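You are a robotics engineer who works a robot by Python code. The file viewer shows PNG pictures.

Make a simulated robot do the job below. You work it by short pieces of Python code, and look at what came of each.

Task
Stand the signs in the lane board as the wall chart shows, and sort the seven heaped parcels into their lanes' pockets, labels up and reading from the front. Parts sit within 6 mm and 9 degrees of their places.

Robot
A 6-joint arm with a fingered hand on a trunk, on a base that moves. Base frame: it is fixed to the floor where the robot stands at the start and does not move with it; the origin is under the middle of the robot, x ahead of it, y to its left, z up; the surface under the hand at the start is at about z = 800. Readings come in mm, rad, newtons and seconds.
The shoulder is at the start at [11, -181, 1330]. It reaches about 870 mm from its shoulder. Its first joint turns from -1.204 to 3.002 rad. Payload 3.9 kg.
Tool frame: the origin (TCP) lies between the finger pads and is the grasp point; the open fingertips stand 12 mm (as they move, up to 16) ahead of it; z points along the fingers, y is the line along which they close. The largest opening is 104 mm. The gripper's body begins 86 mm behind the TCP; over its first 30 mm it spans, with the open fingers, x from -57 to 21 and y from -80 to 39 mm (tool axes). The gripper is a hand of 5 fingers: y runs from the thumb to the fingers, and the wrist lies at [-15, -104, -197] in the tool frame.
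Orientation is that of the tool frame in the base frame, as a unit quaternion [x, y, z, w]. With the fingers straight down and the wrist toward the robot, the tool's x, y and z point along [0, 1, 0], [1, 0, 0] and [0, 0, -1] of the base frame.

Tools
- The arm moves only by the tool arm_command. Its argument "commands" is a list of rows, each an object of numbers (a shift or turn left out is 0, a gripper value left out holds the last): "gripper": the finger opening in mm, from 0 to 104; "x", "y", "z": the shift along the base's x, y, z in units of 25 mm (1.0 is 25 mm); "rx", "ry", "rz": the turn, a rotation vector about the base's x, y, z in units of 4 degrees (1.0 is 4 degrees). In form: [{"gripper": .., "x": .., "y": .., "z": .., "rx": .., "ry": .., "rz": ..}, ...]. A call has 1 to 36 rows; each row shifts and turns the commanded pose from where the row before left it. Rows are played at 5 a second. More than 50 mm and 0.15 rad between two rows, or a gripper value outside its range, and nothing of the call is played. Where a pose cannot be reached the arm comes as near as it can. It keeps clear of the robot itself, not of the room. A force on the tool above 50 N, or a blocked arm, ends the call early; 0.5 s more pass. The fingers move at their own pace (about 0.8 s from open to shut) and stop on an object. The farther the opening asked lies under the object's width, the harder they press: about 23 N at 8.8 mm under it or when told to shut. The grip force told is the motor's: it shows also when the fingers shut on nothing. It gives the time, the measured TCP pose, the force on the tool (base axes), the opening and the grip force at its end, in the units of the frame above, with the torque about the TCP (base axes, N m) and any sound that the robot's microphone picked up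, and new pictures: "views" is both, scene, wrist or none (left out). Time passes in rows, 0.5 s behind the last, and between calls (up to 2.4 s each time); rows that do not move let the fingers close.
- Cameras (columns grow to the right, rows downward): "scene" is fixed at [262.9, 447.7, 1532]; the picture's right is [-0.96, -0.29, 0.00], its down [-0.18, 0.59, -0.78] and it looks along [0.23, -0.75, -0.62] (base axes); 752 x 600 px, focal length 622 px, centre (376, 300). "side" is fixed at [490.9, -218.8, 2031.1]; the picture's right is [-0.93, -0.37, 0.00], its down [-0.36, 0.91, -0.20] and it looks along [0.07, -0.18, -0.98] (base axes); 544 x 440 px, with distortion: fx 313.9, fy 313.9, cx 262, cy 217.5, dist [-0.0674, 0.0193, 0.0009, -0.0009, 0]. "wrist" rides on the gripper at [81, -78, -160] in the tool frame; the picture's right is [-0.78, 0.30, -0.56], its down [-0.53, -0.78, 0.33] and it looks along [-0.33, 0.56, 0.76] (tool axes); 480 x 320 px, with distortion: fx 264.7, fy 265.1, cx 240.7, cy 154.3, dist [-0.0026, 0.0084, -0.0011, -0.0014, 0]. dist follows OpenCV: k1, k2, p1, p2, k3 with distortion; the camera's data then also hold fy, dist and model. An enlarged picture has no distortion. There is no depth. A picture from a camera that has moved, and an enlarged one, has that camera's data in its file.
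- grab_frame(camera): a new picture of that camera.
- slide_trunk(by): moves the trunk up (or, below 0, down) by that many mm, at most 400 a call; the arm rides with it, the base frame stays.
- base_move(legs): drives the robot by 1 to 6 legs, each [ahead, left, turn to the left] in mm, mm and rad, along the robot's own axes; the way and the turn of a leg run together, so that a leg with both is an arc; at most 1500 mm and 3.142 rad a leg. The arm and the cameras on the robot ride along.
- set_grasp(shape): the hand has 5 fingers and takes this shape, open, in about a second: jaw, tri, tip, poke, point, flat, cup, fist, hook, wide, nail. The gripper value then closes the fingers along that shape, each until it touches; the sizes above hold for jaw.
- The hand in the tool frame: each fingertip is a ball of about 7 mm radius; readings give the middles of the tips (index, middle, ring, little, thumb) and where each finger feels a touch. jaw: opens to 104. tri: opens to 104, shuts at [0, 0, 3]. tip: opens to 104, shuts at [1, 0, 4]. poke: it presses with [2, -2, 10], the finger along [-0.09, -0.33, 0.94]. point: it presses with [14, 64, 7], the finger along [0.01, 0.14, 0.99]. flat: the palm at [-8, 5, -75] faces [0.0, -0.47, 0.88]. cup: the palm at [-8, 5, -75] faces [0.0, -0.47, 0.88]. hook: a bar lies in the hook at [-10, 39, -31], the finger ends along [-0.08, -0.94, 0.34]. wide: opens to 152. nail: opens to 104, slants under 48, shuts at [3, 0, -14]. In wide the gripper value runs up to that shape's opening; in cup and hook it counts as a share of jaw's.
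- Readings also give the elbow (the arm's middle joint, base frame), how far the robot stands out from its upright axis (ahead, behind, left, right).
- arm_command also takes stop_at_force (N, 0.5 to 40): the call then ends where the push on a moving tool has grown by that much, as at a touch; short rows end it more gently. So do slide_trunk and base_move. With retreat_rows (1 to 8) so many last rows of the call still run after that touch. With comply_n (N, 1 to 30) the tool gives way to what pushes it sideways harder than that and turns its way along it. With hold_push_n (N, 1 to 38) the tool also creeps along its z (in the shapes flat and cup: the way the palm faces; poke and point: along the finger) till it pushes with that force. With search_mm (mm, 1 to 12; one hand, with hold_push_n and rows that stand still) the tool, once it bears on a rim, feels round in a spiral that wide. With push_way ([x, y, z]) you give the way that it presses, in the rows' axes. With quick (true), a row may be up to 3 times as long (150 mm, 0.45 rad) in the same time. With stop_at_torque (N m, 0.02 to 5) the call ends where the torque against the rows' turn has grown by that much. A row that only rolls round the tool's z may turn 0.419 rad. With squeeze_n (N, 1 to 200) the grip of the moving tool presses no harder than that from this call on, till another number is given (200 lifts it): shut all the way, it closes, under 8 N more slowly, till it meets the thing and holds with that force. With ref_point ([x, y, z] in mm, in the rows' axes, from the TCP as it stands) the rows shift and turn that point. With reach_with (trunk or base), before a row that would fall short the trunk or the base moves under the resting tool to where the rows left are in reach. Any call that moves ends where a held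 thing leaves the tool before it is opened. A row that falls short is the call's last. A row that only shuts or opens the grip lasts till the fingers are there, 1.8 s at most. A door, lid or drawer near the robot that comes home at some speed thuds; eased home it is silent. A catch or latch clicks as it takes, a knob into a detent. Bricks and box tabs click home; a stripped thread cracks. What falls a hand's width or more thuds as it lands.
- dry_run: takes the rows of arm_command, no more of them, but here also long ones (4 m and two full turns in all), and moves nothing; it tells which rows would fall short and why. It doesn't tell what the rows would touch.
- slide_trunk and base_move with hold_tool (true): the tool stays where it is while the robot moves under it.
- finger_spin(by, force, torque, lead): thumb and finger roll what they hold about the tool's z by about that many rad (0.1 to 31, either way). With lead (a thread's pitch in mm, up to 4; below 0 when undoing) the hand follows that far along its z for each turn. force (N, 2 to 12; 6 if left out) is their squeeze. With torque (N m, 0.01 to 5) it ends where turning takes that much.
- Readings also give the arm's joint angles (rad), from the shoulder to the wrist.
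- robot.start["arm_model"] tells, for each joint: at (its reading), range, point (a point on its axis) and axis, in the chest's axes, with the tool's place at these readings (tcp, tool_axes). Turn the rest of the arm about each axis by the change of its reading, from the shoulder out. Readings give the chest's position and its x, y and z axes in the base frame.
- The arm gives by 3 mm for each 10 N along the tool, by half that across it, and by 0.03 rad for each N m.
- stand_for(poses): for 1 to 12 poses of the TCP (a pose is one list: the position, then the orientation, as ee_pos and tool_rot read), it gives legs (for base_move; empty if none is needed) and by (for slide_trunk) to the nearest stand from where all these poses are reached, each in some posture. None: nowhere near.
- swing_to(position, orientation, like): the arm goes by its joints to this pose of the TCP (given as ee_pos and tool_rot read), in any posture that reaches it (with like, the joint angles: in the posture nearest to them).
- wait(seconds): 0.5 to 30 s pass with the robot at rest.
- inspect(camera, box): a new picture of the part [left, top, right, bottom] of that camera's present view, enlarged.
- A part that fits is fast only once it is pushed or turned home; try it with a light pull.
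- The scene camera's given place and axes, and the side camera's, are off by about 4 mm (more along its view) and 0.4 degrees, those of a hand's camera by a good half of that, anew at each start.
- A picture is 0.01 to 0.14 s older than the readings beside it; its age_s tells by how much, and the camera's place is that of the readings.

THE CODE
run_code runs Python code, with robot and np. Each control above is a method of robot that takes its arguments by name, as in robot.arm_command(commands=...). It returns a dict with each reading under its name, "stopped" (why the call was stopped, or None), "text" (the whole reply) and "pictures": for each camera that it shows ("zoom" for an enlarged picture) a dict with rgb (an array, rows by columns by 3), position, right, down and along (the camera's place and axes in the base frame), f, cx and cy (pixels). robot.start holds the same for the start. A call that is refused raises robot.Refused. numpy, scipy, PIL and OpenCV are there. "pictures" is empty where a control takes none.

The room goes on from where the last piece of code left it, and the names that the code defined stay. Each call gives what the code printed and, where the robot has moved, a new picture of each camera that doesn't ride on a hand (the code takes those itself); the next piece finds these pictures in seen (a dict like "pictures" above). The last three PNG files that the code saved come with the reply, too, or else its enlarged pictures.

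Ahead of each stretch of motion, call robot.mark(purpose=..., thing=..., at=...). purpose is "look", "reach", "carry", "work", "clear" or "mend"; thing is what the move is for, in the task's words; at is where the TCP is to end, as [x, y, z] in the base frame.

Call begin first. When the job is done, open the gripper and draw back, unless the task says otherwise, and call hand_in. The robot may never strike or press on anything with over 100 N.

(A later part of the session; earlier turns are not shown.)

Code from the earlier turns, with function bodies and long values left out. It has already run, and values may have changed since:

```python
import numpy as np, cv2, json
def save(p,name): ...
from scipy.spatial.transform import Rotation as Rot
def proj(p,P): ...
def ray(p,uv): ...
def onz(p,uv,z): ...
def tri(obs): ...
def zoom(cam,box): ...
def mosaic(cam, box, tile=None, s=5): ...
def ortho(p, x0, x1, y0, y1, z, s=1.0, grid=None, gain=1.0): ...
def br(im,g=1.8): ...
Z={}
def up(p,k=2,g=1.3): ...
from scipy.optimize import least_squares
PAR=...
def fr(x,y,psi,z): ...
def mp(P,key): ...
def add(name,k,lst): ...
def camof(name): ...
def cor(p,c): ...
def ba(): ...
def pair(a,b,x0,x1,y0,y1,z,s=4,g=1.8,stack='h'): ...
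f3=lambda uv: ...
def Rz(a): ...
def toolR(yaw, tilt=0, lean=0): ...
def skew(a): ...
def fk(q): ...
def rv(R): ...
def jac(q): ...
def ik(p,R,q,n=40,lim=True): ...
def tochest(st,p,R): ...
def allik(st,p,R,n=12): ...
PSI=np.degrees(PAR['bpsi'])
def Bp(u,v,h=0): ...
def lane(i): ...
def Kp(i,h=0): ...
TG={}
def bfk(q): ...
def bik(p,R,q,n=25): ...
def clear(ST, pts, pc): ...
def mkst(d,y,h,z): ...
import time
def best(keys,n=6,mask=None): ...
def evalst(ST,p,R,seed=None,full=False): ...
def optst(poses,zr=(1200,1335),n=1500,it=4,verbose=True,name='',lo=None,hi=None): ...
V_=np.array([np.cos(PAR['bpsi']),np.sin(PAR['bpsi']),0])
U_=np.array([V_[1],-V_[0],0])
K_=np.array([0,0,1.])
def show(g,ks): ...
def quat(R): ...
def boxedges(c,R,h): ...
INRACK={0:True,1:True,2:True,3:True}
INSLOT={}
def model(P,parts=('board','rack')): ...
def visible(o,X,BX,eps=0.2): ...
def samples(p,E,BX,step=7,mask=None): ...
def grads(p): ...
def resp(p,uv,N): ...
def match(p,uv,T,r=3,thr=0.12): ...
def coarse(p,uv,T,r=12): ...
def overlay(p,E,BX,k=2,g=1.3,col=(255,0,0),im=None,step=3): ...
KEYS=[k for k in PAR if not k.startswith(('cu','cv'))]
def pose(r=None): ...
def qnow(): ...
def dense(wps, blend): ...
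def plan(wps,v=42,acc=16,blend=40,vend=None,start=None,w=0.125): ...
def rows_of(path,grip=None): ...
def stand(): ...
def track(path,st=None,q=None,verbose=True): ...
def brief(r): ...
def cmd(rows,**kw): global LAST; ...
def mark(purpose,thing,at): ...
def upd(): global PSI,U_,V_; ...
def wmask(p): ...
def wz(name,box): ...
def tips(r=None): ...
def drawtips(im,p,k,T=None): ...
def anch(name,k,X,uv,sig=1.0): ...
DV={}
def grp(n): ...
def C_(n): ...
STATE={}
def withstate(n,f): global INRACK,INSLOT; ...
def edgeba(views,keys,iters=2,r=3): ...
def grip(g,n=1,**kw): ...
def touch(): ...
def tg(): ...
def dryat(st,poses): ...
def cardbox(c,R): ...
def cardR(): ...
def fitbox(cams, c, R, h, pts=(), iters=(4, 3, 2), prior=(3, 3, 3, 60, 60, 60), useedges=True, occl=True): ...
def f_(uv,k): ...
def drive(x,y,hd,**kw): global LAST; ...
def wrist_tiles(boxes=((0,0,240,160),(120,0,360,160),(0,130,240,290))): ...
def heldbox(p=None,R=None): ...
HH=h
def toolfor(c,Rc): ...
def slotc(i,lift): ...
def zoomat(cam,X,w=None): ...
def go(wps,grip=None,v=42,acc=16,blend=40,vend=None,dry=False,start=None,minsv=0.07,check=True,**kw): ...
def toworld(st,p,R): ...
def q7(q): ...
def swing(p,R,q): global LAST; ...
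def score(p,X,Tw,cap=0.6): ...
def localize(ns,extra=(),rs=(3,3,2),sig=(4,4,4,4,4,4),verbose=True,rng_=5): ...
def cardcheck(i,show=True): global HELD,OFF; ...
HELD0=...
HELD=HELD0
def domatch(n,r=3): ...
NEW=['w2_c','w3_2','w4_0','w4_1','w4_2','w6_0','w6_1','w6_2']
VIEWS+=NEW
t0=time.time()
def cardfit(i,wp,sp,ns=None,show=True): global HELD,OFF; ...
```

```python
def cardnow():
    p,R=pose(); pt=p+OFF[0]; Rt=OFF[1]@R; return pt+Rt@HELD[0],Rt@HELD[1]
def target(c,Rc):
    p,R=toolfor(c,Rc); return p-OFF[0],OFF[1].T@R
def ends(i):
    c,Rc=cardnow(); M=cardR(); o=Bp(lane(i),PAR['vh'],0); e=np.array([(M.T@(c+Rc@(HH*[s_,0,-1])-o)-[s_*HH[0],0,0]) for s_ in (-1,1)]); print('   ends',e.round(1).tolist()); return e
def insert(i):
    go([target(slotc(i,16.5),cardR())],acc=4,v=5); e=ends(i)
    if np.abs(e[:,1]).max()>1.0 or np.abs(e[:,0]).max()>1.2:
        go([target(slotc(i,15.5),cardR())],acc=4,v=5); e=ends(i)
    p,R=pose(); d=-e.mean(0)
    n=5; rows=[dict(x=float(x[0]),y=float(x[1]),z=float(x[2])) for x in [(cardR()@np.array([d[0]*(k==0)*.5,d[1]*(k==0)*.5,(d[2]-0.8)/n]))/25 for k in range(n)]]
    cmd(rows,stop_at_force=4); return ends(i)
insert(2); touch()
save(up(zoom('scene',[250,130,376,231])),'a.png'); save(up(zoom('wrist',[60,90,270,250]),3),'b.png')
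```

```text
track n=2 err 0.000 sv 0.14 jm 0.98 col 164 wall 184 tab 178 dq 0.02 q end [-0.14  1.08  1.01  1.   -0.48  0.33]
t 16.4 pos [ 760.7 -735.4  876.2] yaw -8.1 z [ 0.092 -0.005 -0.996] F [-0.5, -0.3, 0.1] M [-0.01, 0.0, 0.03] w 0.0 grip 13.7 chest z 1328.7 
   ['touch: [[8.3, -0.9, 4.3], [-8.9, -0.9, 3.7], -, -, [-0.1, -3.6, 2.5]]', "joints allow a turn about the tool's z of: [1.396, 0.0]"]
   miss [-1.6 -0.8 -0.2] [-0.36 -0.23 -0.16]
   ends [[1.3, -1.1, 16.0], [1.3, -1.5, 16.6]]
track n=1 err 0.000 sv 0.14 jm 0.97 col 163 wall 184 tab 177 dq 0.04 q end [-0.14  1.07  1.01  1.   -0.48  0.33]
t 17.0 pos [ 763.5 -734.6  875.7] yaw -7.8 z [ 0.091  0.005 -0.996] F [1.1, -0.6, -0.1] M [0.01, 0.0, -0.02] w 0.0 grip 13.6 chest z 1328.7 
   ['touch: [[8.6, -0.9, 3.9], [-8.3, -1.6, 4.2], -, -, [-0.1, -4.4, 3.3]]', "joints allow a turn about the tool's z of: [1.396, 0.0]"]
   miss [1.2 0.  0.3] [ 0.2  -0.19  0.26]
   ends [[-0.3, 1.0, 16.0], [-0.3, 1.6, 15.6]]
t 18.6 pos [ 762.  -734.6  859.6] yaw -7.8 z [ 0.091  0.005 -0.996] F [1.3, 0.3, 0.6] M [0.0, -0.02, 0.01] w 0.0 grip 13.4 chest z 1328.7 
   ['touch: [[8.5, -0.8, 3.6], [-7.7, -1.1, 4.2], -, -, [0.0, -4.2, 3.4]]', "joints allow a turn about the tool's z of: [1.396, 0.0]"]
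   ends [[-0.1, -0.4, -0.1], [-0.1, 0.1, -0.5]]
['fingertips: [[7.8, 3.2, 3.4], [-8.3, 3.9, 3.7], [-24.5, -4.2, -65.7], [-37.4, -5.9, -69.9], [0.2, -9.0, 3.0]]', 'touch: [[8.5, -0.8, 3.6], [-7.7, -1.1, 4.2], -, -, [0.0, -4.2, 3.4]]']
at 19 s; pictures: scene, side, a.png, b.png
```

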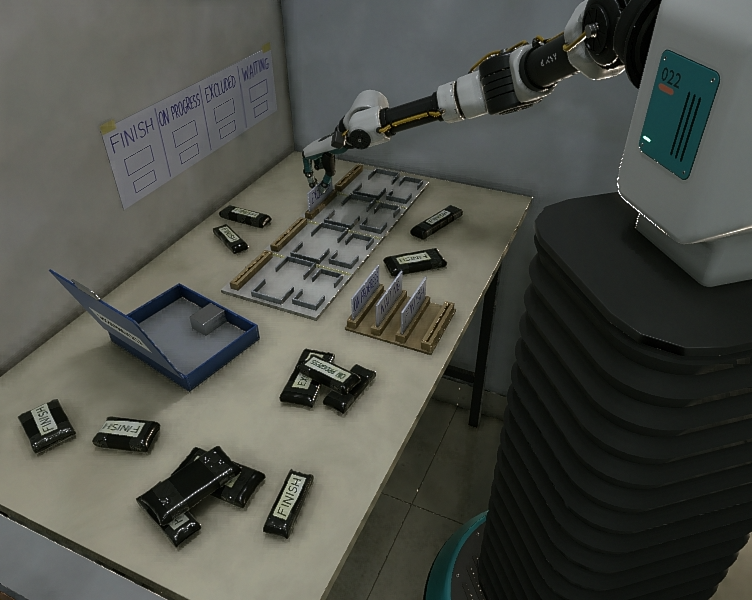

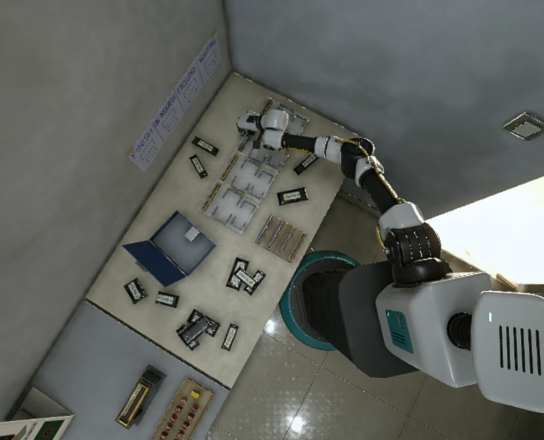

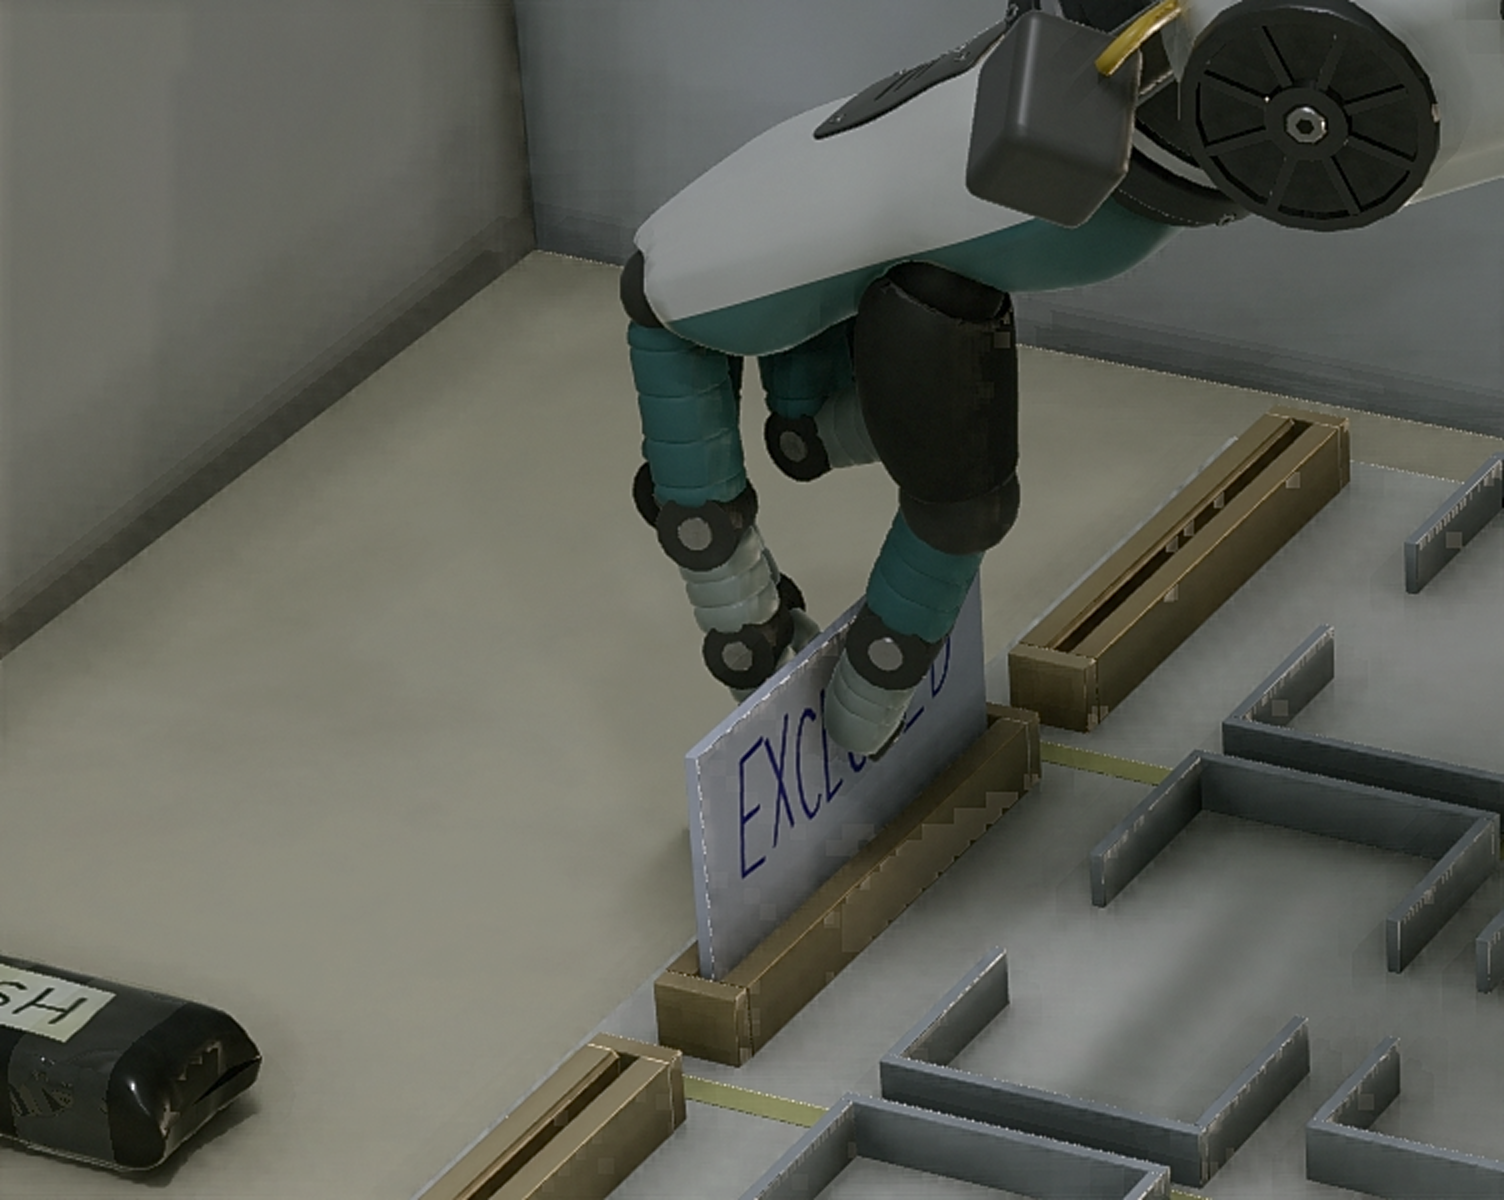

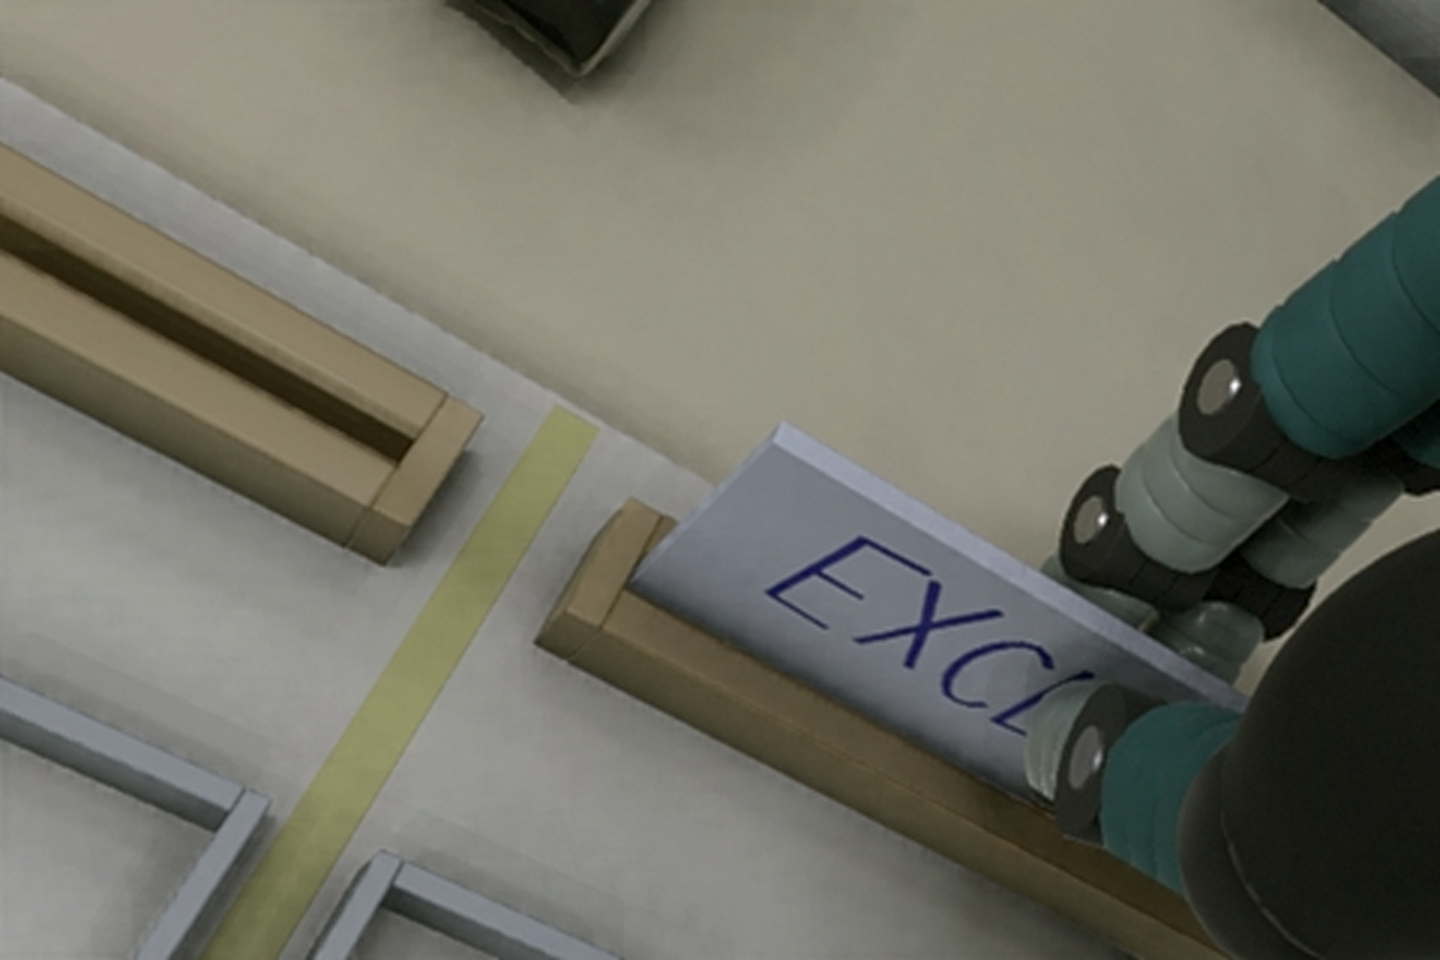

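```python
CMD=None
def cpose():
    p,R=pose()
    if CMD is not None and np.linalg.norm(CMD[0]-p)<4 and np.linalg.norm(rv(CMD[1]@R.T))<0.02: return CMD
    return p,R
_cmd=cmd
def cmd(rows,**kw):
    global CMD
    p,R=cpose(); r=_cmd(rows,**kw)
    for w in rows:
        p=p+25*np.array([w.get(k,0) for k in 'xyz']); R=Rot.from_rotvec(np.radians(4)*np.array([w.get('r'+k,0) for k in 'xyz'])).as_matrix()@R
    CMD=None if r['stopped'] else (p,R); return r
def jvia(a,b,n=4,bump=0,st=None,q=None):
    # waypoints between poses a and b along a joint-space line
    st=stand() if st is None else st; qa,ea,_=ik(*tochest(st,*a),np.array([0.1,0.5,1.6,0.3,-1.1,0.3]) if q is None else q); qb,eb,_=ik(*tochest(st,*b),np.array([0.1,0.5,1.6,0.3,-1.1,0.3]) if q is None else q)
    assert max(ea,eb)<1e-3,(ea,eb)
    out=[]
    for t in np.arange(1,n+1)/(n+1):
        p,R=toworld(st,*fk(qa+(qb-qa)*t)[:2]); z=a[0][2]+(b[0][2]-a[0][2])*t+bump*np.sin(np.pi*t)
        Rm=Rot.from_rotvec(rv(b[1]@a[1].T)*t).as_matrix()@a[1]
        out.append((np.array([p[0],p[1],z]),Rm))
    return out
def go(wps,grip=None,v=42,acc=16,blend=40,vend=None,dry=False,minsv=0.08,check=True,**kw):
    path=plan(wps,v,acc,blend,vend,cpose()); q,o=track(path); rows=rows_of(path,grip); go.path=path
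    t=robot.dry_run(commands=rows[:36])['text'].split('\n')[0] if check else 'every row is in reach'
    if dry: print(t,o[:,1].round(2)); return o
    assert t.startswith('every row is in reach'),t
    assert o[:,0].max()<2e-3 and o[1:,1].min()>=min(minsv,o[0,1]-0.005),'model: too near the edge of the range'
    r=cmd(rows,**kw); p,R=pose(); print('   miss',(p-path[-1][0]).round(1),np.degrees(rv(R@path[-1][1].T)).round(2))
    assert not ('out of reach' in r['text']),'fell short'
    return r
INSLOT[2]=True
def rackgrasp(i): return Kp(i,50)+2.3*V_,toolR(PSI)
p,R=cpose(); a=(p+[0,0,36],R); g=rackgrasp(3); b=(g[0]+[0,0,42],g[1])
W=[a]+jvia(a,b,4,bump=6)+[b,g]
go(W,blend=[14,60,60,60,60,16],vend=9,dry=True); print(np.array([x[0] for x in go.path]).round())
```

```text
track n=14 err 0.547 sv 0.00 jm 0.00 col 152 wall 177 tab 161 dq 0.85 q end [-1.15  2.11  2.14 -0.07 -1.07  2.81]
would fall short: row 4, 5, 6, 7, 8, 9, 10, 11 (row 4: the arm can't take that pose from this posture; short by 10.0 mm and 0.0 rad; another posture of the arm reaches the last pose; with reach_with the robot looks for a place from which the rows are in reach) [0.14 0.14 0.13 0.1  0.   0.04 0.07 0.01 0.04 0.14 0.21 0.25 0.28 0.3  0.31]
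[[ 762. -735.  860.]
 [ 762. -735.  875.]
 [ 755. -721.  896.]
 [ 735. -685.  898.]
 [ 715. -650.  899.]
 [ 694. -615.  901.]
 [ 673. -580.  902.]
 [ 652. -546.  903.]
 [ 630. -511.  903.]
 [ 608. -477.  903.]
 [ 585. -444.  902.]
 [ 561. -419.  901.]
 [ 549. -408.  884.]
 [ 549. -408.  866.]
 [ 549. -408.  858.]]
at 19 s; pictures: scene, side
```

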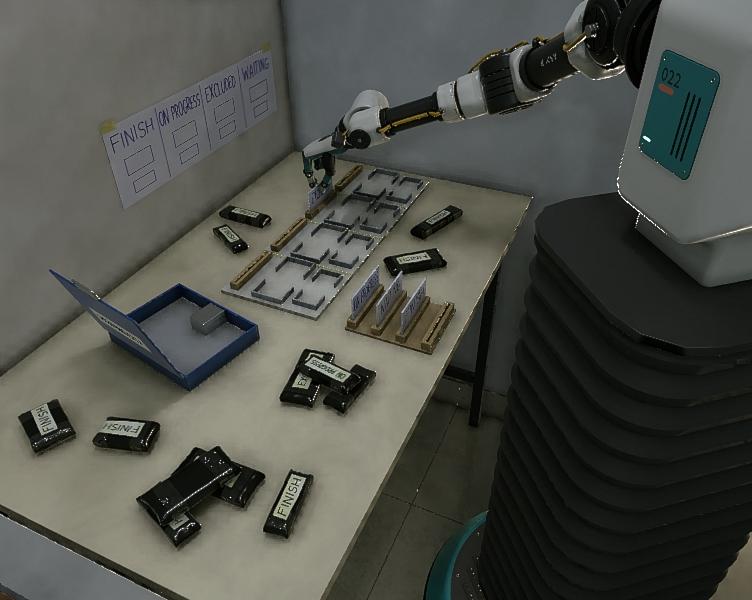

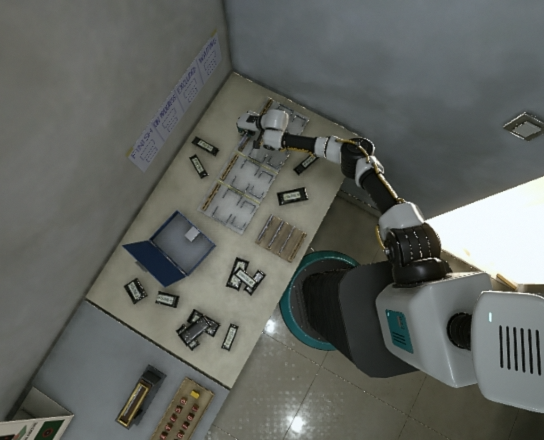

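```python
def bez(a,b,ctrl,n=5):
    w=rv(b[1]@a[1].T)
    return [((1-t)**2*a[0]+2*t*(1-t)*ctrl+t*t*b[0],Rot.from_rotvec(w*t).as_matrix()@a[1]) for t in np.arange(1,n+1)/(n+1)]
def arc(a,b,bump=0,need=0.125,st=None,q=None,n=5):
    st=stand() if st is None else st
    qa,e,sva=ik(*tochest(st,*a),qnow() if q is None else q); d=b[0]-a[0]; nrm=np.cross(K_,d); nrm/=np.linalg.norm(nrm)+1e-9; best=None
    for off in (0,25,-25,50,-50,75,-75,100,-100,130,-130,160,-160,200,-200):
        W=bez(a,b,(a[0]+b[0])/2+off*nrm+2*bump*K_,11); _,o=track([a]+W+[b],st,qa,False)
        s=min(o[:,1].min()/min(need,o[0,1]-.004,o[-1,1]-.004),o[:,2].min()/0.05,(o[:,3].min()+8)/6) if o[:,0].max()<1e-3 else -1
        if best is None or s>best[0]: best=(s,off)
        if s>=1: break
    print('arc bow',best); return bez(a,b,(a[0]+b[0])/2+best[1]*nrm+2*bump*K_,n)
W=[a]+arc(a,b,bump=4)+[b,g]
go(W,blend=[12,60,60,60,60,60,16],vend=9,dry=True); print(np.array([x[0] for x in go.path]).round())
```

```text
arc bow (1.0913688428894412, -100)
track n=14 err 0.000 sv 0.14 jm 0.35 col 55 wall 183 tab 161 dq 0.29 q end [-0.41  0.36  2.07 -0.17 -1.22  0.94]
every row is in reach [0.14 0.14 0.14 0.15 0.16 0.16 0.17 0.18 0.2  0.22 0.24 0.26 0.3  0.33 0.35]
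[[ 762. -735.  860.]
 [ 762. -735.  876.]
 [ 759. -719.  896.]
 [ 751. -677.  898.]
 [ 740. -637.  899.]
 [ 725. -598.  900.]
 [ 706. -561.  901.]
 [ 683. -526.  902.]
 [ 656. -494.  902.]
 [ 626. -464.  901.]
 [ 594. -438.  901.]
 [ 564. -418.  900.]
 [ 549. -408.  884.]
 [ 549. -408.  867.]
 [ 549. -408.  858.]]
at 19 s; pictures: scene, side
```

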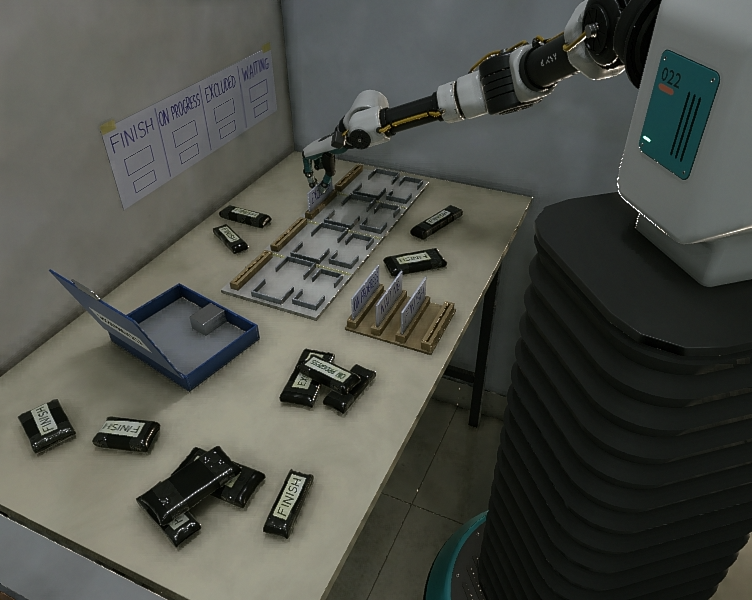

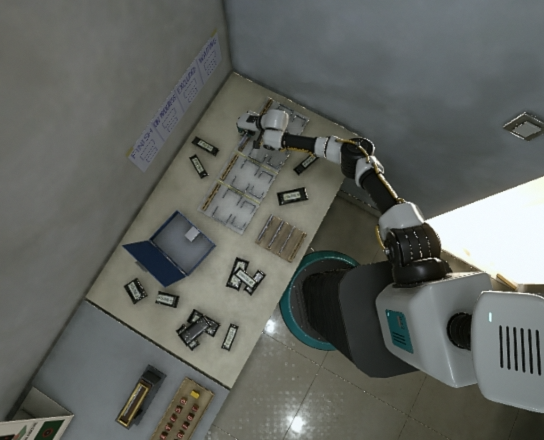

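```python
mark('clear','EXCLUDED sign',pose()[0]); grip(24)
mark('reach','ON PROGRESS sign',g[0]); go(W,blend=[12,60,60,60,60,60,16],vend=9)
ns=wrist_tiles(((60,90,270,250),(0,0,240,160),(0,130,240,290))); pt,Rt=localize(ns)
print('card centre in tool',(Rt.T@(Kp(3,46)-pt)).round(1)); touch()
E,BX=model(PAR); save(drawtips(overlay(C_(ns[0]),E,BX,3),C_(ns[0]),3),'a.png')
```

```text
t 20.1 pos [ 762.1 -734.8  859.5] yaw -7.8 z [ 0.091  0.005 -0.996] F [-0.4, -0.4, -0.1] M [-0.01, 0.0, 0.01] w 23.9 grip 0.0 chest z 1328.7 
   ['mean force: [-0.02, -0.14, 0.29]', "joints allow a turn about the tool's z of: [1.396, 0.0]"]
track n=14 err 0.000 sv 0.14 jm 0.35 col 55 wall 183 tab 161 dq 0.29 q end [-0.41  0.36  2.07 -0.17 -1.22  0.94]
t 24.0 pos [ 550.2 -407.9  857.9] yaw -8.1 z [-0.002 -0.001 -1.   ] F [-0.1, 0.4, -0.2] M [-0.01, -0.01, 0.0] w 23.9 grip 0.1 chest z 1328.7 
   ["joints allow a turn about the tool's z of: [1.396, -2.793]"]
   miss [0.9 0.2 0.4] [-0.08  0.09 -0.35]
localize w7 n 1053 med 0.29 TCP offset [-1.8 -0.5 -1.8] rot deg [ 0.1   0.01 -0.18]
card centre in tool [ 0.4 -1.4  2.6]
['fingertips: [[8.9, 18.8, 4.7], [-9.0, 19.5, 4.3], [-25.1, -6.7, -56.1], [-35.6, -7.6, -63.1], [-0.1, -20.5, 3.2]]']
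at 24 s; pictures: scene, side, a.png
```

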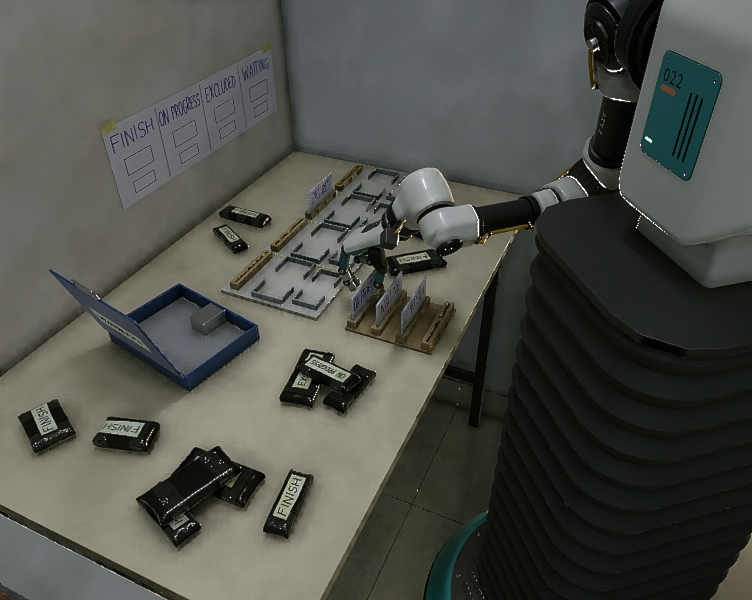

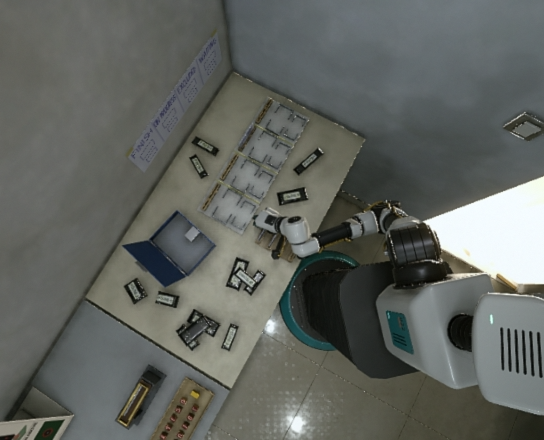

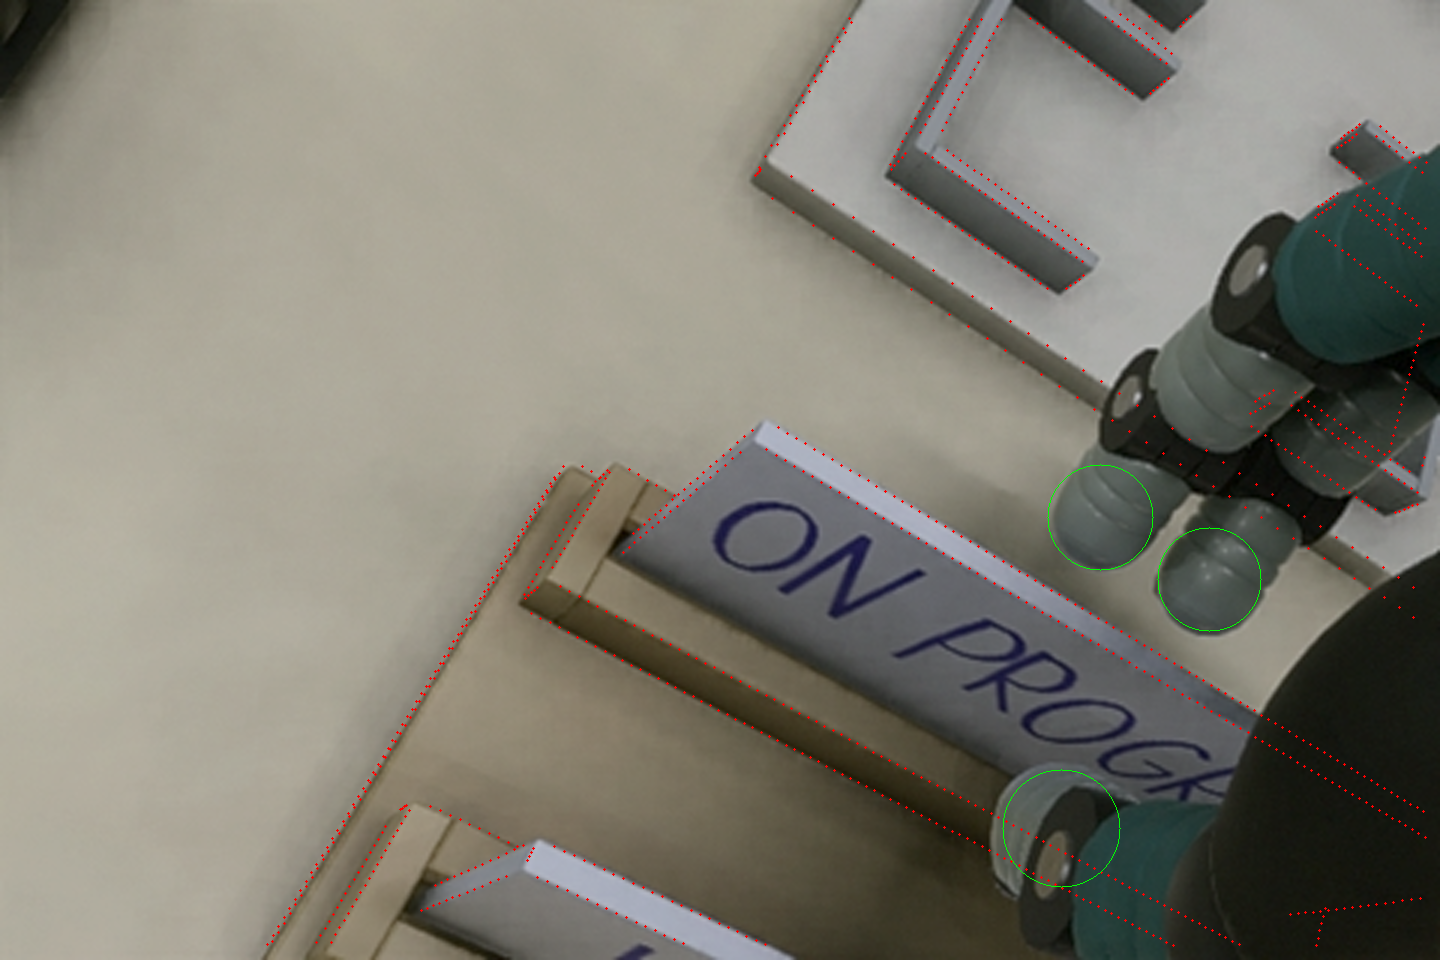

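```python
grip(0); touch(); INRACK[3]=False
def leanheld(x,z): return (np.array([x,-4.3,z]),toolR(PSI).T@cardR()@Rot.from_rotvec(np.radians([-5.2,0,0.3])).as_matrix())
HELD=leanheld(0.4,17.5); OFF=(np.array([-0.3,0.3,-1.2]),np.eye(3))
def carrycard(i,lift,fwd=0,dry=False):
    p,R=cpose(); t=target(slotc(i,22),cardR()); a0=(p+[0,0,24],R); a=(p+[0,0,lift]+fwd*V_,R); b=(t[0]+[0,0,22],t[1])
    W=([a0] if fwd else [])+[a]+arc(a,b,bump=8)+[b,t]
    return go(W,blend=([8,14] if fwd else [14])+[60]*5+[14],acc=11,vend=8,dry=dry)
mark('carry','ON PROGRESS sign',TG['slot1'][0]); carrycard(1,48); touch()
def hoverpics(i):
    global NS
    NS=wrist_tiles(((60,90,270,250),(0,0,240,160),(0,130,240,290))); Z['sc_h']=zoomat('scene',slotc(i,22)); grads(Z['sc_h'])
    save(up(Z['sc_h']),'a.png'); save(up(Z[NS[0]],3),'b.png')
hoverpics(1)
```

```text
t 25.3 pos [ 550.2 -407.9  857.9] yaw -8.1 z [-0.002 -0.001 -1.   ] F [-0.3, -0.5, -0.6] M [0.03, 0.01, 0.02] w 0.8 grip 13.7 chest z 1328.7 
   ['mean force: [0.03, -0.15, 0.07]', 'touch: [[9.3, 2.0, 3.0], [-9.6, 1.8, 3.6], -, -, [0.3, -1.8, 2.7]]', "joints allow a turn about the tool's z of: [1.396, -2.793]"]
['fingertips: [[9.1, 6.8, 4.1], [-9.1, 6.7, 2.8], [-25.9, -6.4, -57.6], [-36.5, -8.6, -63.8], [0.8, -6.6, 1.6]]', 'touch: [[9.3, 2.0, 3.0], [-9.6, 1.8, 3.6], -, -, [0.3, -1.8, 2.7]]']
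arc bow (1.3145846917380632, 0)
track n=13 err 0.000 sv 0.16 jm 0.32 col 57 wall 198 tab 164 dq 0.19 q end [-0.02  0.88  1.28  0.45 -0.74  0.71]
t 28.6 pos [ 783.2 -594.4  880.6] yaw -8.1 z [ 0.093 -0.012 -0.996] F [-0.3, 1.2, -0.3] M [0.02, 0.01, 0.01] w 0.9 grip 13.8 chest z 1327.1 
   ['touch: [[8.4, 1.7, 3.1], [-10.2, 2.2, 3.1], -, -, [0.0, -0.6, 3.3]]', "joints allow a turn about the tool's z of: [1.571, -1.047]"]
   miss [ 2.1 -0.4 -1.9] [ 0.02 -0.16 -0.05]
['fingertips: [[7.4, 7.9, 2.3], [-10.5, 6.8, 2.6], [-24.7, -5.1, -64.3], [-37.2, -6.2, -70.2], [0.8, -6.6, 1.6]]', 'touch: [[8.4, 1.7, 3.1], [-10.2, 2.2, 3.1], -, -, [0.0, -0.6, 3.3]]']
at 29 s; pictures: scene, side, a.png, b.png
```

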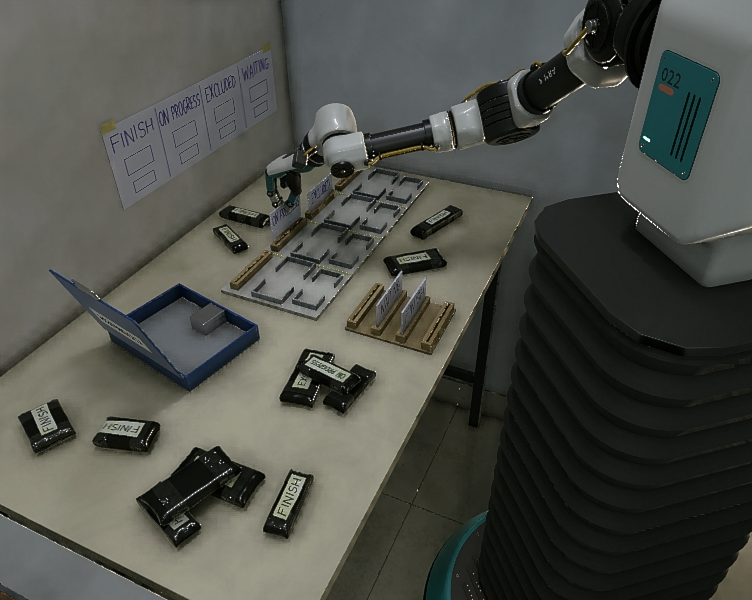

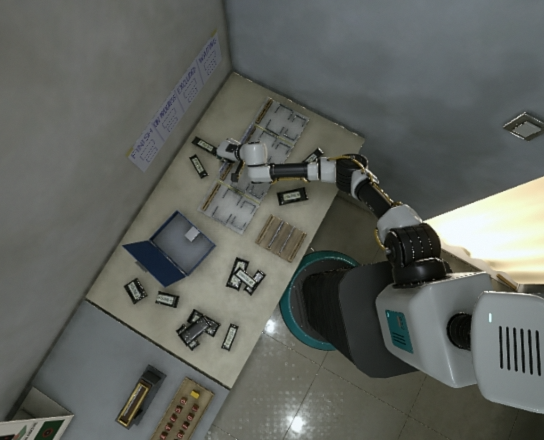

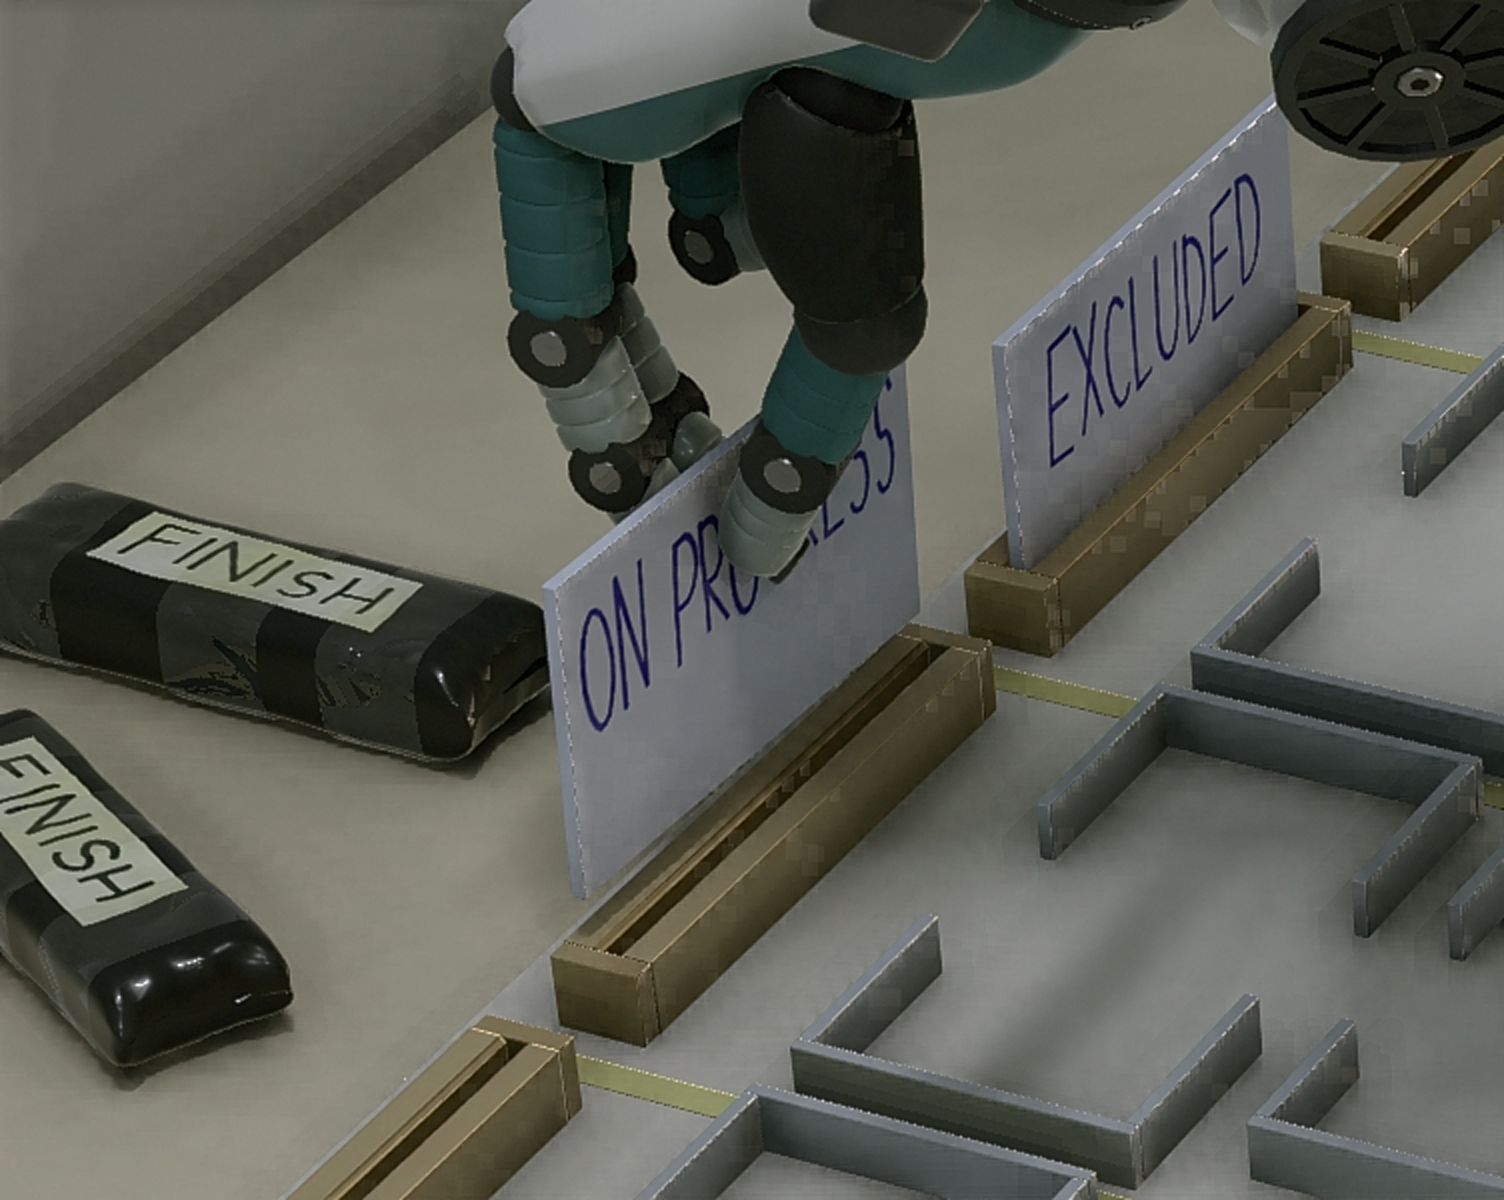

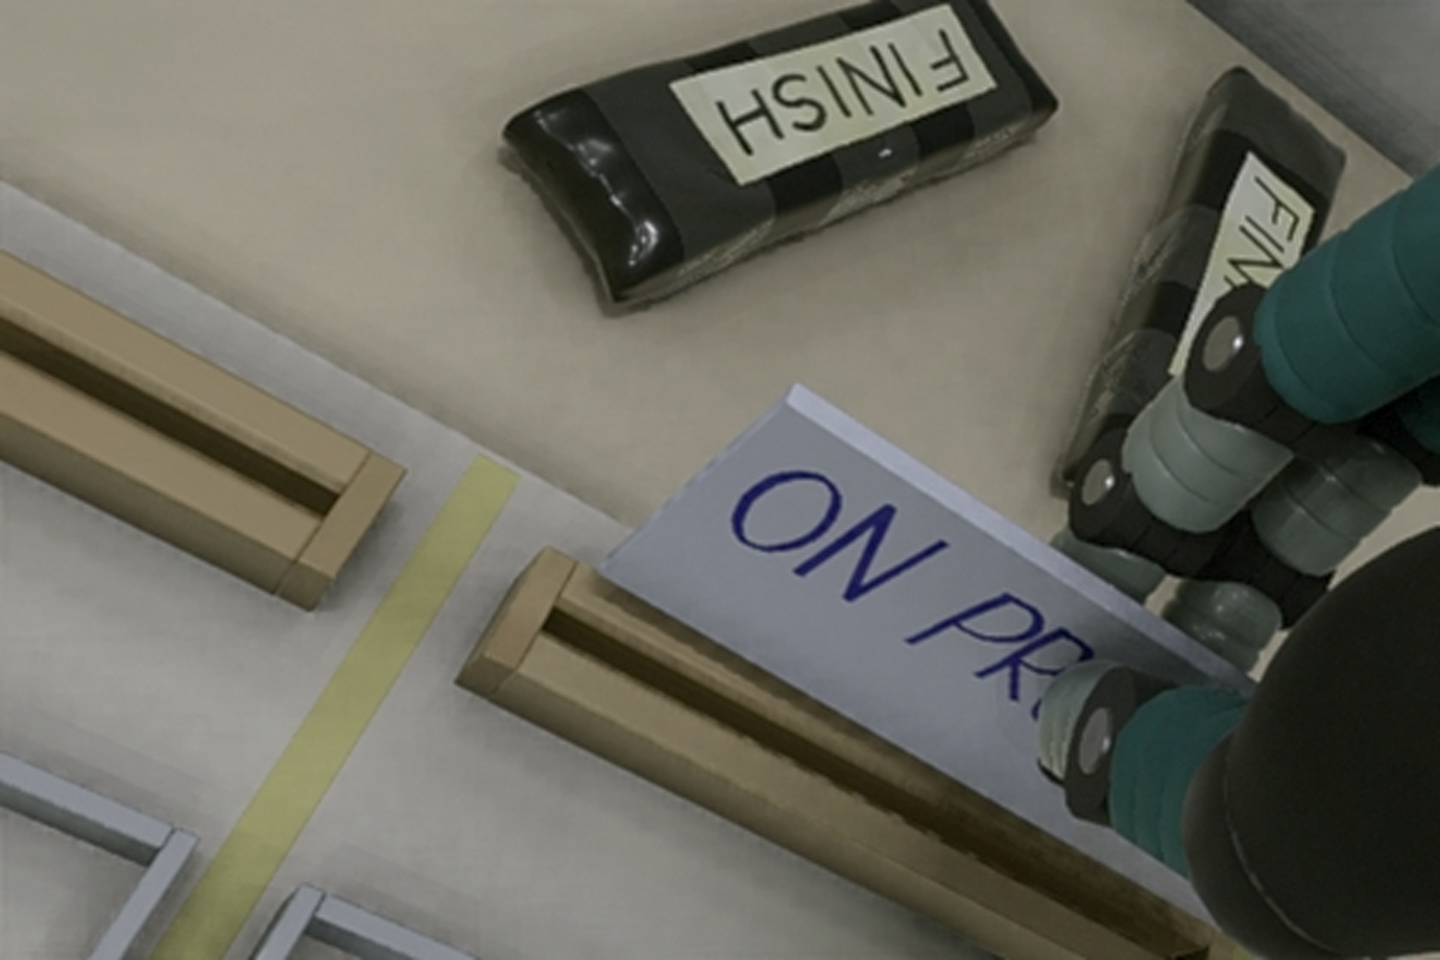

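```python
HELD=(HELD[0]+[0,3,0],HELD[1])
c,Rc=cardfit(1,{(-1,1,1):(796,381),(-1,-1,1):(786,400),(-1,-1,-1):(598,570)},{'pic':Z['sc_h'],(-1,1,1):(542,585),(-1,-1,1):(555,589),(-1,1,-1):(573,896),(-1,-1,-1):(586,899),(1,-1,-1):(920,612)},ns=NS)
```

```text
localize w8 n 1153 med 0.24 TCP offset [-1.1  0.1 -0.7] rot deg [-0.15 -0.03 -0.12]
bottom ends (u,v,h): [array([-0.1,  5.7, 23.7]), array([-0.2,  3.1, 22.1])] rot [ 1.54  0.77 -1.31] held [ 0.6 -1.9 15.4] [[0.7, -0.0], [0.3, 0.5], [-1.1, 0.7], [0.0, 0.1], [0.7, 0.1], [-0.8, -0.7], [-0.3, -0.1], [-0.0, -0.3]]
at 29 s; pictures: a.png, b.png
```

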